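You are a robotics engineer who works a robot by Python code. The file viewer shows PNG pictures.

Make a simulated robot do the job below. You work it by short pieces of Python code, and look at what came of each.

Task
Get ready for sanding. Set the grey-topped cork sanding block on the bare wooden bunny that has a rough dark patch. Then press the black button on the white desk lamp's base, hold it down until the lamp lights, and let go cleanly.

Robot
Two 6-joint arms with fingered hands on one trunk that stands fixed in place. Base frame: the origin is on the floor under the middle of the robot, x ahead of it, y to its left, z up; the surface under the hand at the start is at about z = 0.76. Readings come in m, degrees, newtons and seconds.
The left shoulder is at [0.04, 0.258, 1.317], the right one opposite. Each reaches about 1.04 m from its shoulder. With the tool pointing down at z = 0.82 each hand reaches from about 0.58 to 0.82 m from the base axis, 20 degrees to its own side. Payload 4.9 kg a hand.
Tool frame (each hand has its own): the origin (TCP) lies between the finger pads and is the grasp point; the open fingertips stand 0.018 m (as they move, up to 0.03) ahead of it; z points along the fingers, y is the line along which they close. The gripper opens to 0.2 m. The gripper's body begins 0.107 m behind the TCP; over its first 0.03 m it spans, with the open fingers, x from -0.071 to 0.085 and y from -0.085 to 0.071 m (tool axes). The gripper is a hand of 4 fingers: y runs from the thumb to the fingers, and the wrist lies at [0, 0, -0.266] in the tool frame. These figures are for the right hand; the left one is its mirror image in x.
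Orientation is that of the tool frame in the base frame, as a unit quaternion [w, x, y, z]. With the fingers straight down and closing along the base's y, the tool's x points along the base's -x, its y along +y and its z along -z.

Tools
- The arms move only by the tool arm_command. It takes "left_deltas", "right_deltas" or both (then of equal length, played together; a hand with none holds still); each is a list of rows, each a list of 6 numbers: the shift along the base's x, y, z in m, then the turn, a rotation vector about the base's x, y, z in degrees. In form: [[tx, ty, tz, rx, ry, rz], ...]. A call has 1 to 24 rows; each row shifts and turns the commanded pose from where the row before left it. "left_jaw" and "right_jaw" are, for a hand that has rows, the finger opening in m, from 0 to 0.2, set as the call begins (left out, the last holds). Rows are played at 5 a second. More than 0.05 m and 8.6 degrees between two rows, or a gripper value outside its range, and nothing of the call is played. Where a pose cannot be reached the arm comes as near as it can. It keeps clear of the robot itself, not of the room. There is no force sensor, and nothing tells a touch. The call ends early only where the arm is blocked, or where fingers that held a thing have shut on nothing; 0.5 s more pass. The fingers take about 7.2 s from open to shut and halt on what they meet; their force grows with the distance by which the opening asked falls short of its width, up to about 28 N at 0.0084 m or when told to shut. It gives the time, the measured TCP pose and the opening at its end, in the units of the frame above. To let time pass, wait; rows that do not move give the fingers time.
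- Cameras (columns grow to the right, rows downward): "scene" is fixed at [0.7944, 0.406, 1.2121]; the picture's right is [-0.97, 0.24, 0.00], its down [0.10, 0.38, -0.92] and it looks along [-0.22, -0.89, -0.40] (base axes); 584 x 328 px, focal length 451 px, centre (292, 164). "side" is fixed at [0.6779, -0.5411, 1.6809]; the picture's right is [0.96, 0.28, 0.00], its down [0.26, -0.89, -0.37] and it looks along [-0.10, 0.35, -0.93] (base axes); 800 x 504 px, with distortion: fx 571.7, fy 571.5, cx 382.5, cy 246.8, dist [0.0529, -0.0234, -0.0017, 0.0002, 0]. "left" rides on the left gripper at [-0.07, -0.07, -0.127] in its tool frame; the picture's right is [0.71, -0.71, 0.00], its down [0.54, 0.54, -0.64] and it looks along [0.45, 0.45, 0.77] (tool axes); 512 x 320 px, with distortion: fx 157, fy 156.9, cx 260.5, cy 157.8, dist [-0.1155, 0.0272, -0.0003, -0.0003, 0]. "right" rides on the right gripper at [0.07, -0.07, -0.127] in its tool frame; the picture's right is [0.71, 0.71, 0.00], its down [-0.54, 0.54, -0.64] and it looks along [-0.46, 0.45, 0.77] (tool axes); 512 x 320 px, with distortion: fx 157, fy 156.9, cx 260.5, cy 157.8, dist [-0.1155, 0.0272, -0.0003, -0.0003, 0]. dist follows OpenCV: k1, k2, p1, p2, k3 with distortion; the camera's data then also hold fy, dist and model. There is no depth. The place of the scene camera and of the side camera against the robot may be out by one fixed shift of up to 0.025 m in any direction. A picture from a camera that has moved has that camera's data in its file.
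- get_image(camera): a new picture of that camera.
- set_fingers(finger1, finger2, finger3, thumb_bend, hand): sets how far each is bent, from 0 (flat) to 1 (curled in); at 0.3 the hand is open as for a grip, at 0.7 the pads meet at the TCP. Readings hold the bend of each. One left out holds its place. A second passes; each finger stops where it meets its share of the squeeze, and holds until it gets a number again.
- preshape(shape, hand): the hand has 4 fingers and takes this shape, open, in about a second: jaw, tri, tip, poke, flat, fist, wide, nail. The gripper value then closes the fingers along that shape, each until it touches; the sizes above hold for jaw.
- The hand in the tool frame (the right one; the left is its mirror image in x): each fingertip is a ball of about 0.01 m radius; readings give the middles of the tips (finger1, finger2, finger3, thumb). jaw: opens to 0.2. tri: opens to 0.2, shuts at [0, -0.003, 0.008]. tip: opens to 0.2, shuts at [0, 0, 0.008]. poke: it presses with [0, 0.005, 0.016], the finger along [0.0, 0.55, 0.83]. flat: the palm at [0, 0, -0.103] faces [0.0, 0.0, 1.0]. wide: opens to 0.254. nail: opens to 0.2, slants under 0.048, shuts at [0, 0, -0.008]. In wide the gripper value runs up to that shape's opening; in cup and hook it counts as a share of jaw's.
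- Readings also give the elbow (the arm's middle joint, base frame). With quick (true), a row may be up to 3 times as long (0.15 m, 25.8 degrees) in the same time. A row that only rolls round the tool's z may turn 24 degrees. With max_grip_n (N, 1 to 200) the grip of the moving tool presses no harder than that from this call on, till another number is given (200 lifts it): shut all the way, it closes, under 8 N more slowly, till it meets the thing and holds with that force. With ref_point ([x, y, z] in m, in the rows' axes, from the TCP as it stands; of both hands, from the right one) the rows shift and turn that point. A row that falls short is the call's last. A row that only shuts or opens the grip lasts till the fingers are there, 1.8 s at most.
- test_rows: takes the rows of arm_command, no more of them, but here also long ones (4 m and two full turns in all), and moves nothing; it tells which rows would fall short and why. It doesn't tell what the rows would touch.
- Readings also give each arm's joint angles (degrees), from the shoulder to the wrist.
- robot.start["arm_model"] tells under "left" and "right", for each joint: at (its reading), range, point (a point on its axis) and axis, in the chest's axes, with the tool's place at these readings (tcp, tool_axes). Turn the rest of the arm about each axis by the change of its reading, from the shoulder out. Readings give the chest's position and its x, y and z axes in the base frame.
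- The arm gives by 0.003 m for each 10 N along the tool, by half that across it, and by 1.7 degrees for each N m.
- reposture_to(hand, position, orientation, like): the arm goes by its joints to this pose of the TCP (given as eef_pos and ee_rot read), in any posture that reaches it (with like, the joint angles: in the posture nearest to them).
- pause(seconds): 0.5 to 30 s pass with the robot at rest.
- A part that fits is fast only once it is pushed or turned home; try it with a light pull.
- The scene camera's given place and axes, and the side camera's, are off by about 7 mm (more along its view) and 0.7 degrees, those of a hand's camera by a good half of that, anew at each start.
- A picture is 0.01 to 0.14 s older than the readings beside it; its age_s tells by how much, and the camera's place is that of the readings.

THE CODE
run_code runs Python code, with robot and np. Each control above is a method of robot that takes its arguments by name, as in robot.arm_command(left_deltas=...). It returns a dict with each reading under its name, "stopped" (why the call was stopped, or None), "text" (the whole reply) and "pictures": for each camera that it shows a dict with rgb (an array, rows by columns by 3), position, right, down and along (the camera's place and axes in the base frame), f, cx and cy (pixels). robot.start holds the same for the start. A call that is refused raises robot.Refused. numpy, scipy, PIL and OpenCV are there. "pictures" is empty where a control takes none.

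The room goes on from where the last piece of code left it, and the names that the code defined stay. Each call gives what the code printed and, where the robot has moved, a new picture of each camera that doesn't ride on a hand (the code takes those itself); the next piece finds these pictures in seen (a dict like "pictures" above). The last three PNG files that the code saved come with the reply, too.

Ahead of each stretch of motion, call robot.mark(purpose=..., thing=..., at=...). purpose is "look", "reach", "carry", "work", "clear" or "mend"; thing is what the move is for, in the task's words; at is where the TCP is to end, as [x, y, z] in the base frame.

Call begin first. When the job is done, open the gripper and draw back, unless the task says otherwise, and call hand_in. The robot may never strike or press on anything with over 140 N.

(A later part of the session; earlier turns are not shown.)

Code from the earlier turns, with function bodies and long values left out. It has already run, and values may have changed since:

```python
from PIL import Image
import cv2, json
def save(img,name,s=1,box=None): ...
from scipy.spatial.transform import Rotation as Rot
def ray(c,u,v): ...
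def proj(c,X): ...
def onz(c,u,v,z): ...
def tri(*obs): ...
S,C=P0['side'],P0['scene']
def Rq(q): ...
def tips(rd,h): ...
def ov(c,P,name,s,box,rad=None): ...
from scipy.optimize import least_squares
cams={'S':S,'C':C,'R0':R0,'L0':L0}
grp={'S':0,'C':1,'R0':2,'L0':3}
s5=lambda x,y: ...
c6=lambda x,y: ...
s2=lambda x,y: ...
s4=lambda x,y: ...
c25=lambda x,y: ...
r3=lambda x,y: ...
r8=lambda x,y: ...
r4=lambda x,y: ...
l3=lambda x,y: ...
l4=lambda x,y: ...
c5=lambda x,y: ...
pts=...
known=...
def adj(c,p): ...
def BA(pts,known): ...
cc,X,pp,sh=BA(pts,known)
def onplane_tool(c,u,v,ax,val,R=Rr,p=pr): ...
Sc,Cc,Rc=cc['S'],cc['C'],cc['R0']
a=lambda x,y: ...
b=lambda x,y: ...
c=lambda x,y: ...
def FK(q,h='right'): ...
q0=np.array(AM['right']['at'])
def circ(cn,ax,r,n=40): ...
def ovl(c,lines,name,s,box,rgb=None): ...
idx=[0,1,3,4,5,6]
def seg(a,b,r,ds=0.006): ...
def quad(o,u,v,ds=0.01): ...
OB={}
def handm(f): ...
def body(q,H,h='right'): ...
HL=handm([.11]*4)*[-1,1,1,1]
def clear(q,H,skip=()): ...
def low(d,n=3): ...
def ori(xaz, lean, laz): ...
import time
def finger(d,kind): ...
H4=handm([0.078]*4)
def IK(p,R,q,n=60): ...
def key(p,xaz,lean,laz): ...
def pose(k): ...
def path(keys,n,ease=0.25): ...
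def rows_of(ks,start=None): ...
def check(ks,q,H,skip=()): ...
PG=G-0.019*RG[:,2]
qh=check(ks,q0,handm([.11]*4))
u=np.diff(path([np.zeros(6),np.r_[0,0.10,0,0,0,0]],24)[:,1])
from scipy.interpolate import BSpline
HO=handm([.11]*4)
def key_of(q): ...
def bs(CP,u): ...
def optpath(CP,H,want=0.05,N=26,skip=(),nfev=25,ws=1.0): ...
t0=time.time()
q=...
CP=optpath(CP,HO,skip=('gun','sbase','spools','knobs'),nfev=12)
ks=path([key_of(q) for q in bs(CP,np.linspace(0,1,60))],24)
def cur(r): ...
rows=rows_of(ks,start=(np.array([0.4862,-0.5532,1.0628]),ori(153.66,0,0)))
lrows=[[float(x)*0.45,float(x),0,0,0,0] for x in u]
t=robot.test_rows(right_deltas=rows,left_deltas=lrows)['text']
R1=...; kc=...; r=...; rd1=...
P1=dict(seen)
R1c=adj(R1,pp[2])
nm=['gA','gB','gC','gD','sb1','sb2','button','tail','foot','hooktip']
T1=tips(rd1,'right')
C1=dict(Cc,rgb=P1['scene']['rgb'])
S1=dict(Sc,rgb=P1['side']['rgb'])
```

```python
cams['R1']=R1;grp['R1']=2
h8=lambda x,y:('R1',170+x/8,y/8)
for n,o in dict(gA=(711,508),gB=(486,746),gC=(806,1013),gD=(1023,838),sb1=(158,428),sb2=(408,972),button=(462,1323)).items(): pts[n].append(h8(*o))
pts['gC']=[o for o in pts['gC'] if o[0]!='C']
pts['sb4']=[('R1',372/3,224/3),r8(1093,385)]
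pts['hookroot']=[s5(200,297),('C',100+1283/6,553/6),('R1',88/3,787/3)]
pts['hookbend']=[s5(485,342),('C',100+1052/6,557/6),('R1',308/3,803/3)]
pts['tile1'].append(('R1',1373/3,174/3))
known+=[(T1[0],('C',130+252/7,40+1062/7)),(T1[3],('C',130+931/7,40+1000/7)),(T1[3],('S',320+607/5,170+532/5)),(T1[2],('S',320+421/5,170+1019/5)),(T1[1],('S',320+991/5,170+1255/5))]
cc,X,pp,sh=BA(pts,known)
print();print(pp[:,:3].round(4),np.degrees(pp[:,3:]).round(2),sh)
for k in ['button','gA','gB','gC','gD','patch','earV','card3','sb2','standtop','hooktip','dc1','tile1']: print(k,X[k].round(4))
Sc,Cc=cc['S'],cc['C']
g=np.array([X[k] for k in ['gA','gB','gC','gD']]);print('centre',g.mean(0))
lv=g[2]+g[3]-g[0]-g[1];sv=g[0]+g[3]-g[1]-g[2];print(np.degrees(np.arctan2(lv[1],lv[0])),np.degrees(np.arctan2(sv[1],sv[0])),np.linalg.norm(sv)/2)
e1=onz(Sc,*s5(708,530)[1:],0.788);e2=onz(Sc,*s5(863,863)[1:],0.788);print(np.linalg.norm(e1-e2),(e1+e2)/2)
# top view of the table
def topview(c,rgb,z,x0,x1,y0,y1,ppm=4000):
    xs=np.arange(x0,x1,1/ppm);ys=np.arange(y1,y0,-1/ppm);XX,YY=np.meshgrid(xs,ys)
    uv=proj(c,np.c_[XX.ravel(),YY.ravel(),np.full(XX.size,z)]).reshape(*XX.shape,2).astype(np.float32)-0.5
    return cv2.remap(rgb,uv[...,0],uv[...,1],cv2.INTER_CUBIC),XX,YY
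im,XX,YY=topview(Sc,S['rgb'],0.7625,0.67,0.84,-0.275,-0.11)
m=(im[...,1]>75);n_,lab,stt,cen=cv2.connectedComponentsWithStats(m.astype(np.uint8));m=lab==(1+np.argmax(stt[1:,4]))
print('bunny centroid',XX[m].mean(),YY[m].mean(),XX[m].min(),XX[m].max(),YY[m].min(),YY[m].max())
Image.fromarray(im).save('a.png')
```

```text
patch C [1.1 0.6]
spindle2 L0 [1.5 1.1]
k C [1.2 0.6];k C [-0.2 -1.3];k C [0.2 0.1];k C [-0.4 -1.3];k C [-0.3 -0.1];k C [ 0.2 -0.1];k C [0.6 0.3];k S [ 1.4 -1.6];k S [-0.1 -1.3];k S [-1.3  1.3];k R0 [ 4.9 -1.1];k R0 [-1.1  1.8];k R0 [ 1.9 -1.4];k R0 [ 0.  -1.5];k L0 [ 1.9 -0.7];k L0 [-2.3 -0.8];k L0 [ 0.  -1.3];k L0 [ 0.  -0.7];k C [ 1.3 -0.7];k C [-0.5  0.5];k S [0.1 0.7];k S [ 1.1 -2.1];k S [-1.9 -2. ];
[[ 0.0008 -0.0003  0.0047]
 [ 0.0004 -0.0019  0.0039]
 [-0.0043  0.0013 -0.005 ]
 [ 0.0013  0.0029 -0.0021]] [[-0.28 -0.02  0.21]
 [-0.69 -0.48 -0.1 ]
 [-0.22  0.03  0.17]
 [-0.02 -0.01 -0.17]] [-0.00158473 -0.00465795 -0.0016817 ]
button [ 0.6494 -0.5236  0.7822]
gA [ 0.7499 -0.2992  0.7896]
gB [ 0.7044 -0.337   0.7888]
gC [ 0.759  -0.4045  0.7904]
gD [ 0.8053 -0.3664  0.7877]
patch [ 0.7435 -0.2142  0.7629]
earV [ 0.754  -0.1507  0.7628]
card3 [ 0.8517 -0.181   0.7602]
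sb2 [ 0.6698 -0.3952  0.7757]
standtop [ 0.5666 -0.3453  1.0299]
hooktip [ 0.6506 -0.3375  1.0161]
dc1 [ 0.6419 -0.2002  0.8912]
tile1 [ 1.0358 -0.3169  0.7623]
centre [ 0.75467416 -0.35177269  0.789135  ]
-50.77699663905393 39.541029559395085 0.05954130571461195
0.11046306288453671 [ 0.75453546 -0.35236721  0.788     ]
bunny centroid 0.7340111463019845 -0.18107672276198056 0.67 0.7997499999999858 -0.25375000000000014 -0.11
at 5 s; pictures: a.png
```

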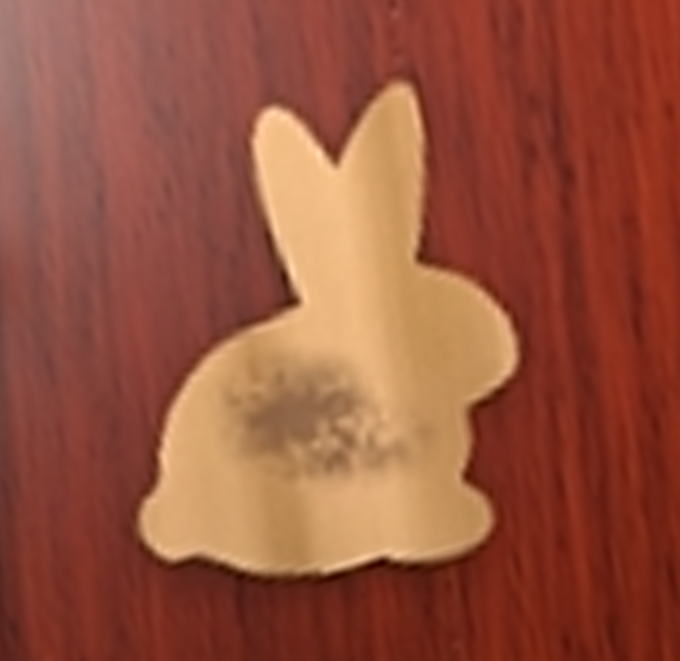

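```python
def body(q,H,h='right'):
    p,R,P,Ax=FK(q,h);w=P[5];a_=(P[4]-w)/np.linalg.norm(P[4]-w)
    return np.r_[np.c_[H[:,:3]@R.T+p,H[:,3]],seg(w,w+0.07*a_,0.044,0.015),seg(w+0.07*a_,w+0.24*a_,0.035,0.015),seg(w+0.25*a_,P[3],0.05,0.015),seg(P[3],P[1],0.06,0.03)]
OB['left']=body(np.array(r['left_joint angles']),HL,'left')
G=np.array([0.7546,-0.3520,0.779])
RG=ori(39.4,8,75);PG=G-0.019*RG[:,2]
kg=key(PG,39.4,8,75)
ks=path([kc,kg],13,0.35)
qg=check(ks,r['right_joint angles'],H4)
def go(ks,**kw):
    global kc,r
    rows=rows_of(ks);t=robot.test_rows(right_deltas=rows)['text']
    if 'fall short' in t: print(t);raise RuntimeError('not in reach')
    r=robot.arm_command(right_deltas=rows,**kw);kc=ks[-1].copy();show(r)
def show(r):
    print('stopped',r['stopped']);print('\n'.join(l for l in r['text'].split('\n') if not l.startswith(('left','chest'))))
robot.mark(purpose='reach',thing='grey-topped cork sanding block',at=[float(x) for x in PG])
go(ks,right_jaw=0.135)
print(tips(r,'right'))
R2=robot.get_image(camera='right')['pictures']['right'];rd2=r
save(R2['rgb'],'a.png',3)
save(r['pictures']['scene']['rgb'],'b.png',4,(130,20,400,310))
```

```text
max step 0.0102 0.21
[ 0.755 -0.349  0.897] [39.  2. 10.] [  56.    4.   41.   35. -124.   89.] 0.0 hook:0.036 post:0.061 gun:0.079
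[ 0.755 -0.349  0.895] [39.  2. 10.] [  56.    4.   41.   35. -123.   89.] 0.0 hook:0.036 post:0.060 gun:0.077
[ 0.755 -0.349  0.89 ] [39.  2. 10.] [  56.    4.   40.   34. -122.   88.] 0.0 hook:0.036 post:0.059 gun:0.074
[ 0.755 -0.349  0.882] [39.  2.  9.] [  56.    4.   40.   34. -121.   88.] 0.0 hook:0.037 post:0.056 gun:0.069
[ 0.755 -0.349  0.873] [39.  2.  9.] [  56.    4.   38.   33. -119.   87.] 0.0 hook:0.037 post:0.053 gun:0.063
[ 0.755 -0.349  0.863] [39.  2.  9.] [  56.    4.   37.   32. -116.   86.] 0.0 hook:0.037 post:0.051 gun:0.057
[ 0.755 -0.349  0.853] [39.  2.  9.] [  56.    4.   35.   31. -114.   85.] 0.0 hook:0.039 post:0.048 gun:0.051
[ 0.755 -0.349  0.842] [39.  2.  9.] [  57.    4.   33.   30. -112.   83.] 0.0 hook:0.043 post:0.046 gun:0.047
[ 0.755 -0.349  0.832] [39.  2.  8.] [  57.    4.   31.   29. -109.   82.] 0.0 post:0.043 gun:0.044 sbase:0.044
[ 0.755 -0.349  0.822] [39.  2.  8.] [  57.    4.   28.   28. -106.   81.] 0.0 sbase:0.035 post:0.040 gun:0.041
[ 0.755 -0.349  0.813] [39.  2.  8.] [  58.    4.   26.   26. -104.   80.] 0.0 sbase:0.027 post:0.037 hook:0.038
[ 0.755 -0.349  0.805] [39.  2.  8.] [  59.    4.   23.   25. -101.   79.] 0.0 sbase:0.022 hook:0.034 post:0.036
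[ 0.755 -0.349  0.8  ] [39.  2.  8.] [ 60.   4.  21.  25. -99.  78.] 0.0 sbase:0.019 hook:0.032 post:0.036
[ 0.755 -0.349  0.798] [39.  2.  8.] [ 60.   4.  20.  24. -98.  78.] 0.0 sbase:0.018 hook:0.030 post:0.036
stopped None
time_s: 8.2
right_eef_pos: [0.7545, -0.3508, 0.7967]
right_ee_rot: [0.059, 0.939, 0.336, -0.043]
right_width: 0.1333
right_shape: jaw
right_bend: [0.43, 0.43, 0.43, 0.44]
right_fingertips: [[0.0771, 0.0002, 0.0082], [-0.0004, 0.0772, 0.0078], [-0.0767, -0.0009, 0.0075], [-0.0001, -0.0771, 0.0078]]
right_joint angles: [60.4, 4.1, 0.0, 19.6, 23.8, -98.3, 78.0]
right_elbow: [0.3803, -0.2853, 1.162]
right joints allow a turn about the tool's z of: [90.0, -250.0]
[[ 0.81369552 -0.30383696  0.77932031]
 [ 0.80297929 -0.41137053  0.79535479]
 [ 0.694522   -0.39916896  0.79844156]
 [ 0.70505778 -0.29279858  0.78267991]]
Traceback (most recent call last):
  File "code18", line 23, in <module>
    save(r['pictures']['scene']['rgb'],'b.png',4,(130,20,400,310))
         ~~~~~~~~~~~~~^^^^^^^^^
KeyError: 'scene'
at 8 s; pictures: scene, side, a.png
```

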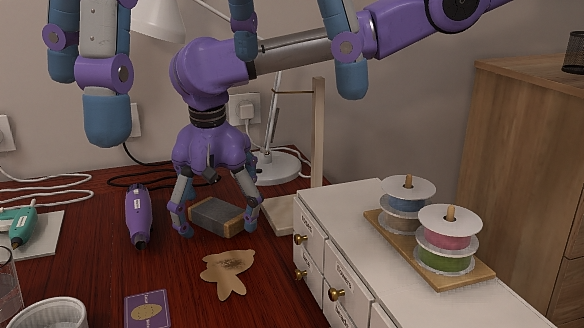

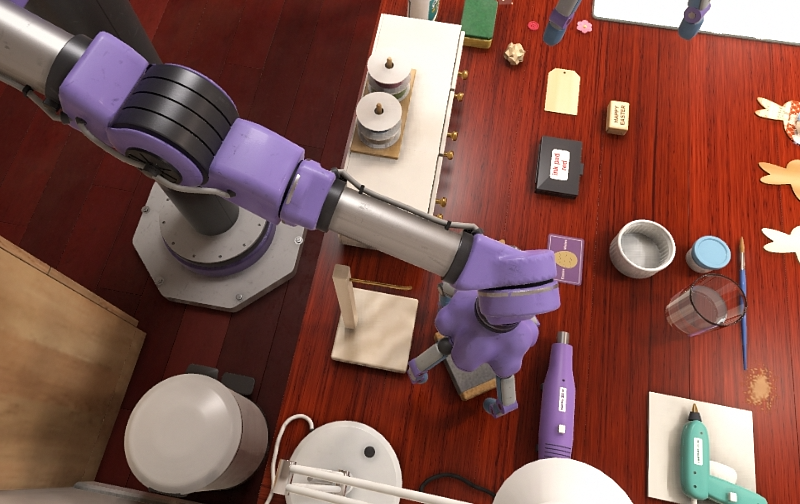

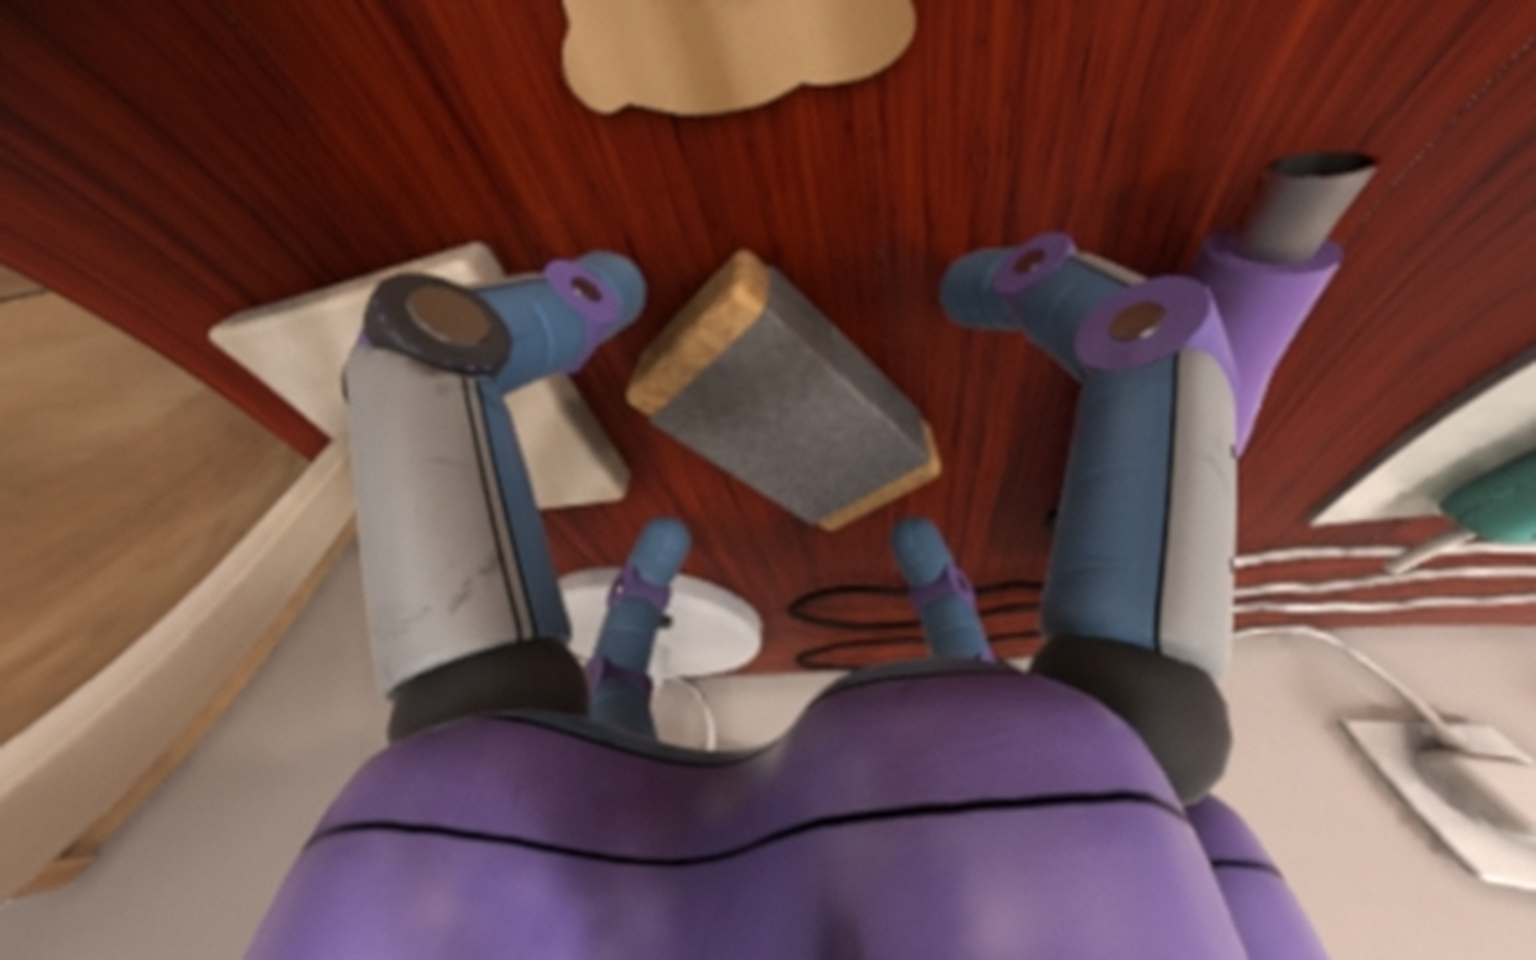

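```python
def finger(d,kind):
    d=np.array(d,float)
    if kind=='tuck': J=[(0.052,-0.11),(0.088,-0.056),(0.07,-0.025),(0.04,-0.03)]
    else: J=[(0.052,-0.11),(np.interp(kind,[0,.04,.077,.11],[.055,.08,.094,.092]),-0.055),(np.interp(kind,[0,.04,.077,.11],[.017,.055,.085,.105]),-0.02),(kind,0.008)]
    P_=[np.r_[d*r,z] for r,z in J]
    return np.r_[seg(P_[0],P_[1],0.016,0.012),seg(P_[1],P_[2],0.014,0.012),seg(P_[2],P_[3],0.011,0.012)]
H4=handm([0.077]*4)
for lean,laz in [(8,75),(8,82),(7,82),(6,80),(6,88),(5,85)]:
    R=ori(39.4,lean,laz);p=np.array([0.7546,-0.352,0.779])-0.008*R[:,2]
    q,e=IK(p,R,qg);print(lean,laz,q.round(),round(e,4),low(clear(q,H4)),(R[2,:2]*0.077).round(4))
save(seen['scene']['rgb'],'b.png',5,(130,20,400,310))
save(seen['side']['rgb'],'c.png',5,(320,170,620,450))
R2c=adj(R2,pp[2]);ov(R2c,[X[n] for n in nm],'a.png',8,(170,60,340,220))
```

```text
8 75 [ 65.   4.   0.  10.  21. -91.  75.] 0.0004 sbase:0.018 hook:0.027 gun:0.033 [-0.0087  0.0062]
8 82 [ 59.   4.   0.  21.  23. -97.  77.] 0.0 sbase:0.017 hook:0.020 post:0.026 [-0.0079  0.0073]
7 82 [ 58.   5.   0.  22.  25. -97.  77.] 0.0 sbase:0.017 hook:0.018 post:0.024 [-0.0069  0.0064]
6 80 [ 59.   5.   0.  21.  26. -97.  76.] 0.0 sbase:0.017 hook:0.017 post:0.023 [-0.0061  0.0052]
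6 88 [ 56.   5.   0.  26.  27. -98.  77.] 0.0 hook:0.013 post:0.016 sbase:0.017 [-0.0053  0.006 ]
5 85 [ 57.   5.   0.  24.  28. -98.  76.] 0.0 hook:0.013 sbase:0.016 post:0.017 [-0.0047  0.0048]
at 8 s; pictures: b.png, c.png, a.png
```

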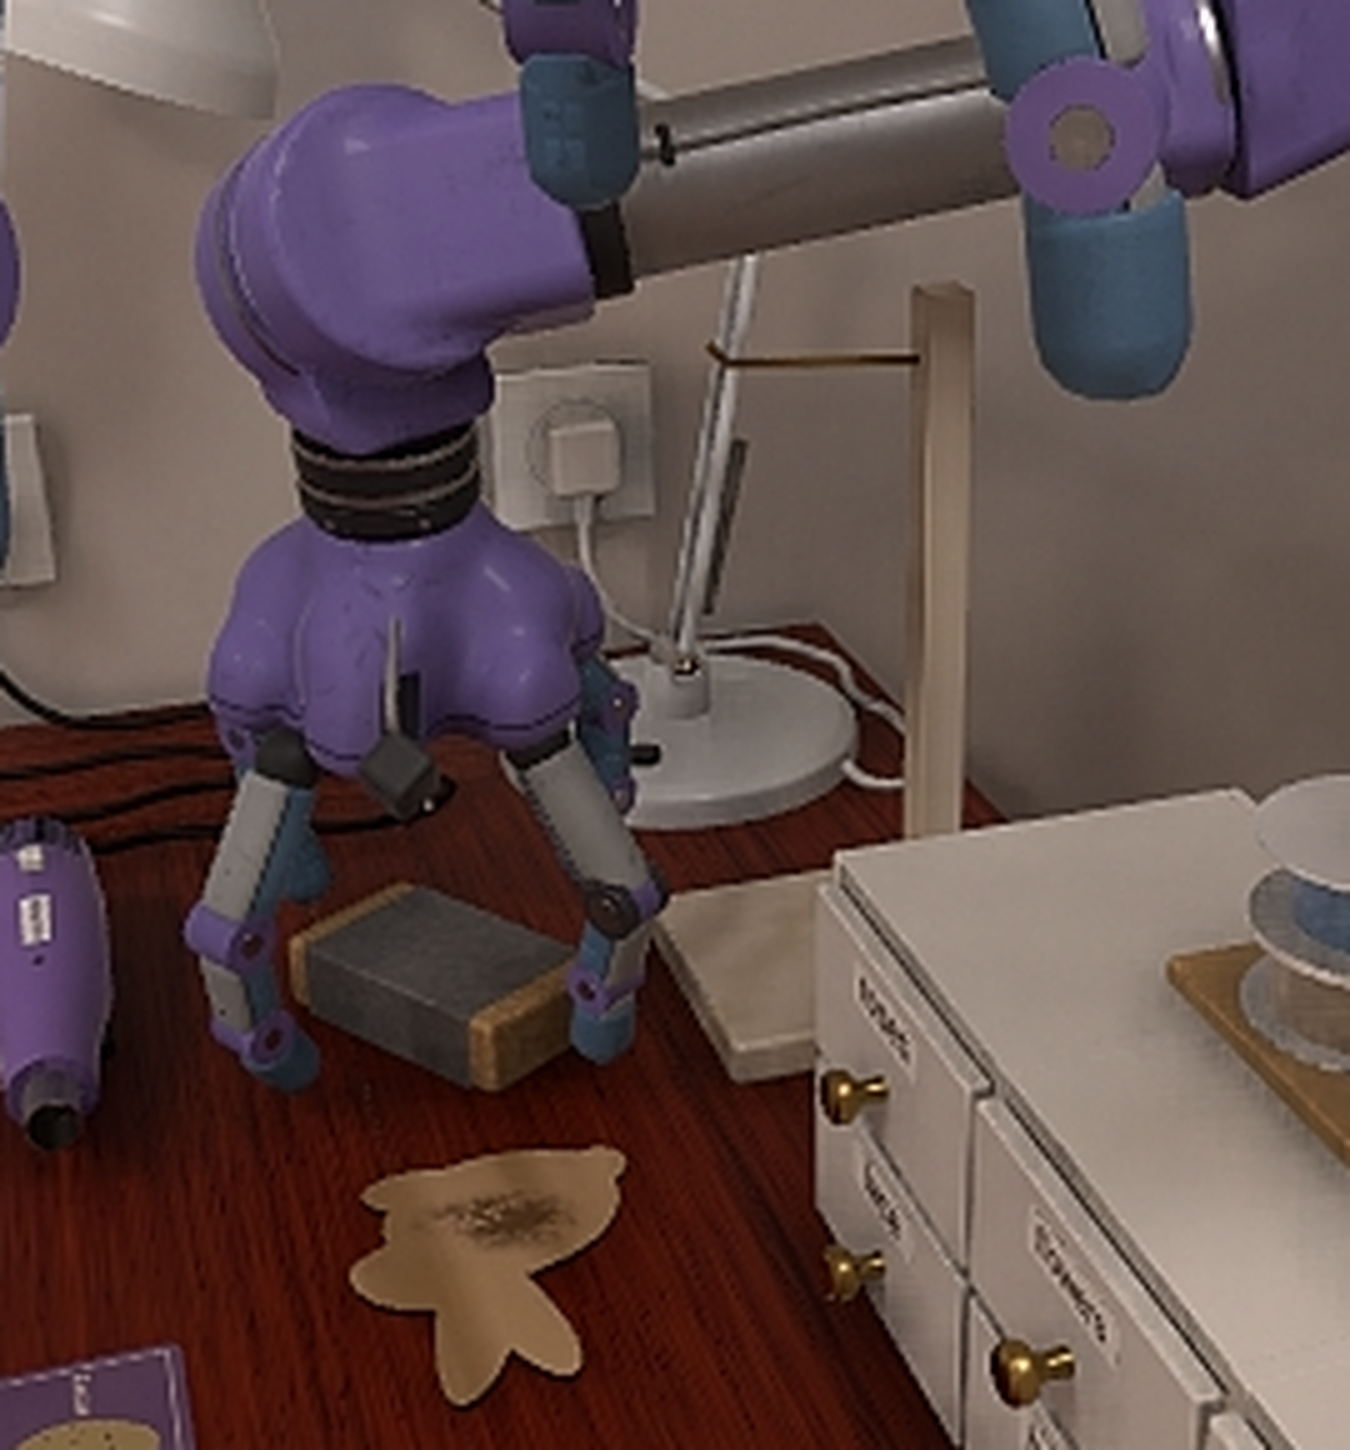

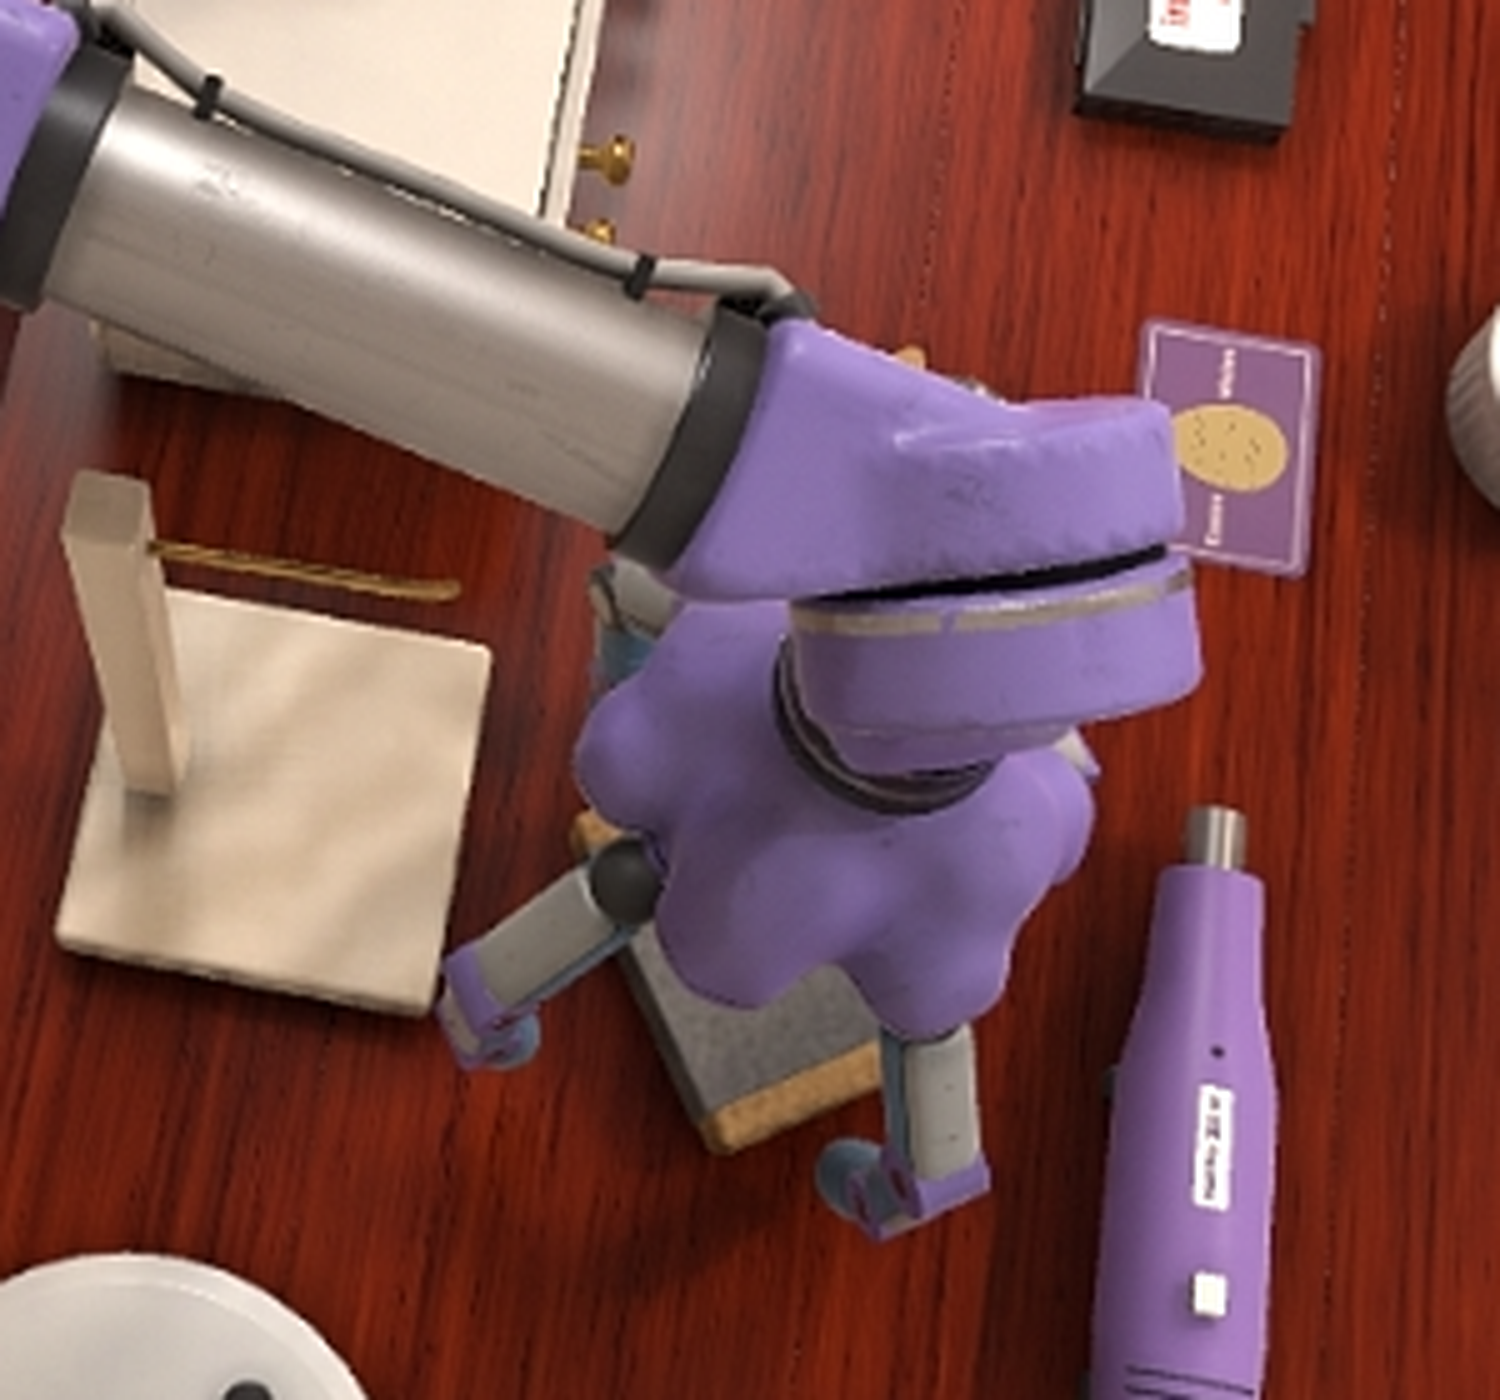

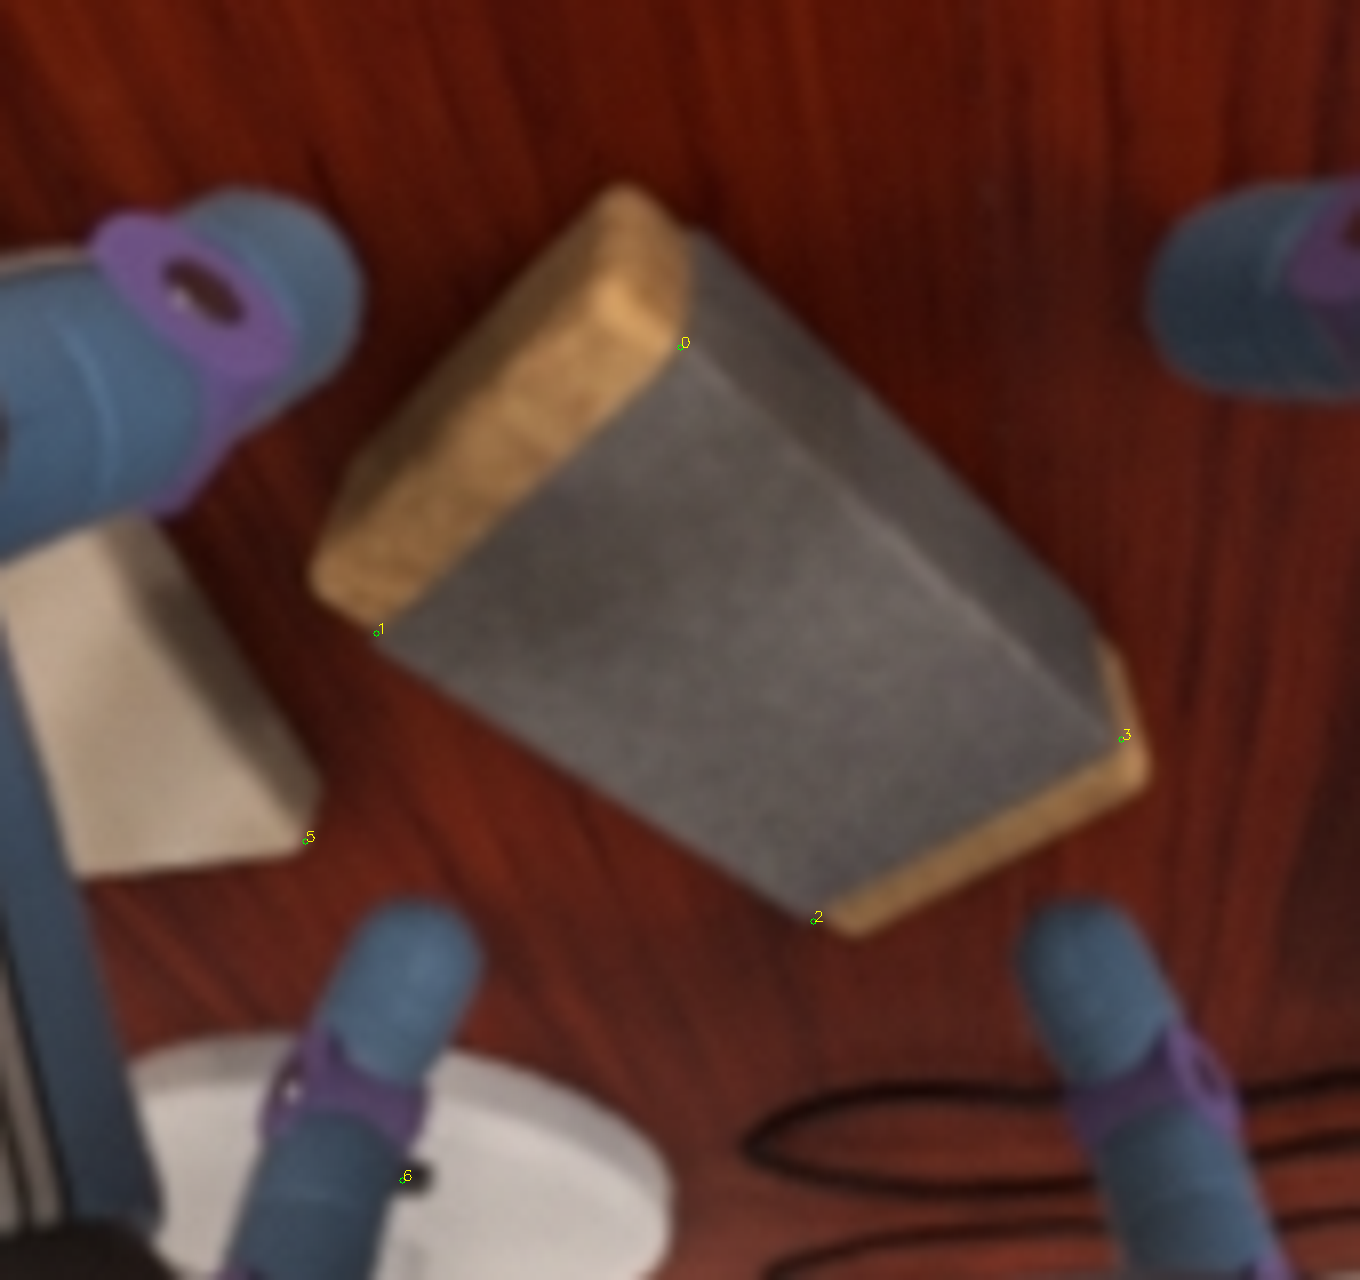

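```python
kg=key([0.7552,-0.3503,0.7880],39.4,5.8,80)
ks=np.array([kc,kc+0.55*(kg-kc),kg]+[kg]*14)
robot.mark(purpose='reach',thing='grey-topped cork sanding block',at=[float(x) for x in kg[:3]])
go(ks,right_jaw=0.0,max_grip_n=15)
print(tips(r,'right'))
R3=robot.get_image(camera='right')['pictures']['right'];rd3=r
R3c=adj(R3,pp[2]);ov(R3c,[X[n] for n in nm],'a.png',6,(150,40,370,240))
```

```text
stopped None
time_s: 11.6
right_eef_pos: [0.7548, -0.3507, 0.7871]
right_ee_rot: [0.044, 0.94, 0.336, -0.027]
right_width: 0.089
right_shape: jaw
right_bend: [0.59, 0.49, 0.59, 0.49]
right_fingertips: [[0.0381, 0.0003, 0.0082], [0.0007, 0.0633, 0.0077], [-0.0383, 0.0002, 0.0079], [0.0003, -0.0608, 0.009]]
right_joint angles: [59.3, 4.9, 0.0, 20.3, 25.9, -96.6, 76.2]
right_elbow: [0.3742, -0.2899, 1.1539]
right joints allow a turn about the tool's z of: [100.0, -240.0]
[[ 0.78425096 -0.32776221  0.77590007]
 [ 0.79534692 -0.39978648  0.78347589]
 [ 0.72517034 -0.37577411  0.78233421]
 [ 0.7162579  -0.30459489  0.77419437]]
at 12 s; pictures: scene, side, a.png
```

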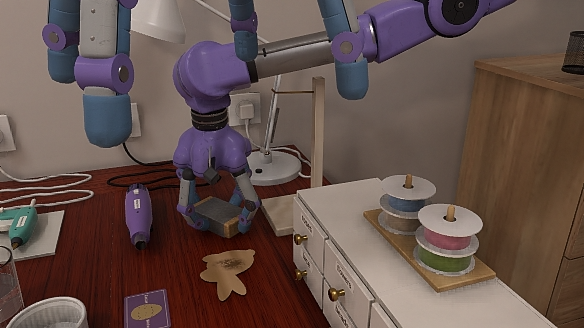

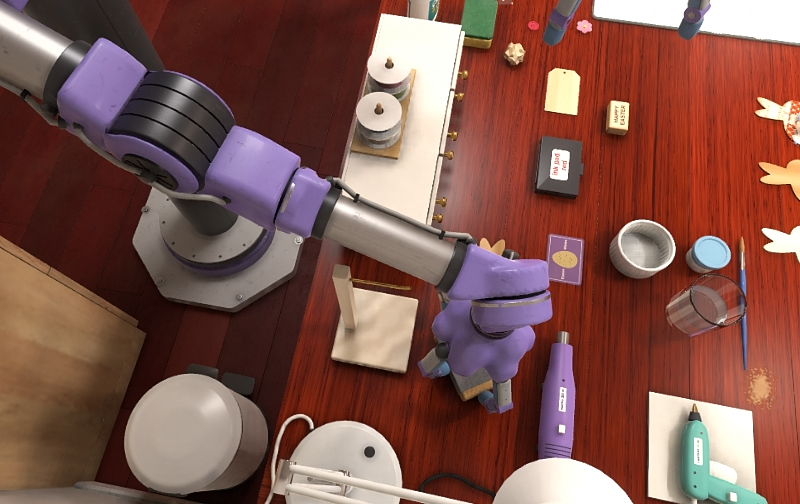

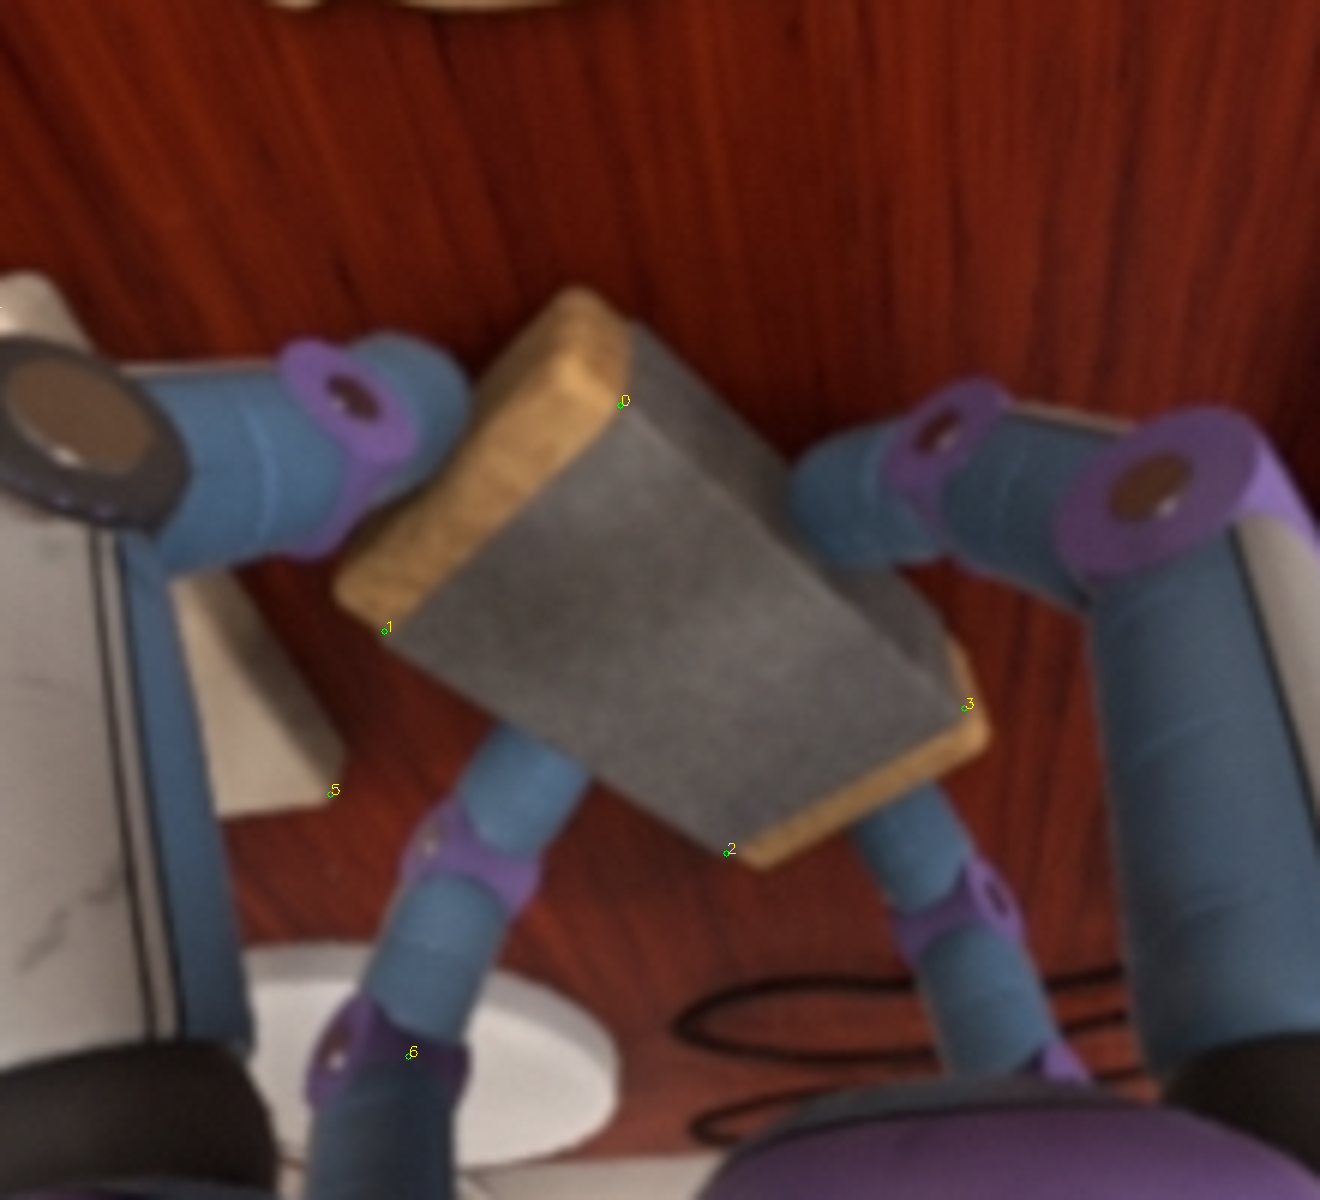

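```python
HG=handm([0.04,0.063,0.04,0.061]);HR=handm([0.074]*4)
for dy in (0,-8,-14,-20):
    k=key([0.7542,-0.2048,0.7915],39.4+dy,5.8,80+dy)
    q,e=IK(*pose(k),r['right_joint angles']);print(dy,q.round(),round(e,4),low(clear(q,HR),4))
kp=key([0.7542,-0.2048,0.7915],39.4-12,5.8,80-12)
up=lambda k,dz:k+np.r_[0,0,dz,0,0,0]
ks=path([kc,up(kc+0.03*(kp-kc),0.025),up((kc+kp)/2,0.05),up(kc+0.97*(kp-kc),0.028),up(kp,0.012)],14)
check(ks,r['right_joint angles'],HG)
```

```text
0 [ 58.  -6.   0.  22.  22. -99.  88.] 0.0 knobs:0.014 sbase:0.038 drawer:0.039 gun:0.057
-8 [ 62.  -6.   0.  17.  21. -97.  95.] 0.0 knobs:0.026 sbase:0.039 drawer:0.040 gun:0.064
-14 [ 65.  -6.   0.  10.  20. -93. 100.] 0.0008 drawer:0.030 knobs:0.035 sbase:0.042 gun:0.070
-20 [ 65.  -6.   0.  10.  21. -93. 105.] 0.0024 drawer:0.020 knobs:0.044 sbase:0.046 gun:0.078
max step 0.019 1.5
[ 0.755 -0.35   0.788] [39.  1.  6.] [ 59.   5.  21.  26. -97.  76.] 0.0 hook:0.018 post:0.024 sbase:0.043
[ 0.755 -0.35   0.794] [39.  1.  6.] [ 58.   5.  24.  27. -99.  77.] 0.0 hook:0.021 post:0.024 sbase:0.045
[ 0.755 -0.348  0.805] [39.  1.  6.] [  57.    5.   28.   29. -103.   79.] 0.0 post:0.026 hook:0.027 sbase:0.048
[ 0.755 -0.345  0.815] [39.  1.  6.] [  56.    5.   31.   30. -106.   81.] 0.0 post:0.030 hook:0.034 sbase:0.052
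[ 0.755 -0.334  0.824] [38.  1.  6.] [  55.    4.   33.   31. -109.   84.] 0.0 post:0.037 hook:0.043 sbase:0.058
[ 0.755 -0.318  0.832] [37.  1.  6.] [  55.    3.   35.   32. -111.   87.] 0.0 post:0.046 hook:0.049 drawer:0.054
[ 0.755 -0.3    0.837] [35.  1.  6.] [  55.    1.   36.   32. -113.   90.] 0.0 drawer:0.046 hook:0.053 post:0.056
[ 0.755 -0.283  0.84 ] [34.  2.  6.] [  55.   -0.   36.   32. -113.   93.] 0.0 drawer:0.043 hook:0.060 post:0.065
[ 0.755 -0.266  0.839] [32.  2.  6.] [  55.   -1.   36.   31. -113.   96.] 0.0 drawer:0.046 knobs:0.057 hook:0.068
[ 0.754 -0.248  0.836] [31.  2.  5.] [  55.   -3.   35.   30. -113.   98.] 0.0 knobs:0.046 drawer:0.050 sbase:0.073
[ 0.754 -0.231  0.832] [30.  2.  5.] [  56.   -4.   33.   28. -111.  100.] 0.0 knobs:0.039 drawer:0.054 sbase:0.074
[ 0.754 -0.216  0.825] [28.  2.  5.] [  57.   -5.   30.   27. -109.  101.] 0.0 knobs:0.035 drawer:0.046 sbase:0.076
[ 0.754 -0.209  0.819] [28.  2.  5.] [  58.   -6.   27.   26. -107.  102.] 0.0 knobs:0.034 drawer:0.039 sbase:0.077
[ 0.754 -0.206  0.809] [27.  2.  5.] [  59.   -6.   24.   24. -103.  101.] 0.0 knobs:0.033 drawer:0.037 sbase:0.075
[ 0.754 -0.205  0.804] [27.  2.  5.] [  60.   -6.   21.   23. -101.  100.] 0.0 knobs:0.033 drawer:0.036 sbase:0.073
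at 12 s; pictures: none, as the robot has not moved
```

```python
kp=key([0.7530,-0.2050,0.7910],39.4-10,5.8,80-10)
ks=path([kc,up(kc+0.03*(kp-kc),0.025),up((kc+kp)/2,0.05),up(kc+0.98*(kp-kc),0.028),up(kp,0.012),up(kp,0.002)],16)
ks=np.r_[ks,[kp]]
robot.mark(purpose='carry',thing='grey-topped cork sanding block',at=[float(x) for x in kp[:3]])
go(ks)
print(tips(r,'right'))
R4=robot.get_image(camera='right')['pictures']['right'];rd4=r
save(R4['rgb'],'a.png',6,(150,40,370,240))
save(robot.get_image(camera='scene')['pictures']['scene']['rgb'],'b.png',7,(160,180,330,328))
```

```text
stopped None
time_s: 15.8
right_eef_pos: [0.7532, -0.2049, 0.7903]
right_ee_rot: [0.042, 0.966, 0.253, -0.029]
right_width: 0.0896
right_shape: jaw
right_bend: [0.59, 0.49, 0.59, 0.49]
right_fingertips: [[0.0385, 0.0003, 0.0061], [0.0007, 0.0633, 0.0077], [-0.0383, 0.0002, 0.0079], [0.0003, -0.0608, 0.009]]
right_joint angles: [61.9, -5.9, 0.0, 15.9, 21.2, -96.5, 96.7]
right_elbow: [0.3834, -0.2198, 1.1702]
right joints allow a turn about the tool's z of: [70.0, -260.0]
[[ 0.78664062 -0.18701598  0.78127577]
 [ 0.78464349 -0.26026866  0.78679454]
 [ 0.71969213 -0.22446269  0.78541497]
 [ 0.72327425 -0.15281646  0.77728141]]
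at 16 s; pictures: scene, side, a.png, b.png
```

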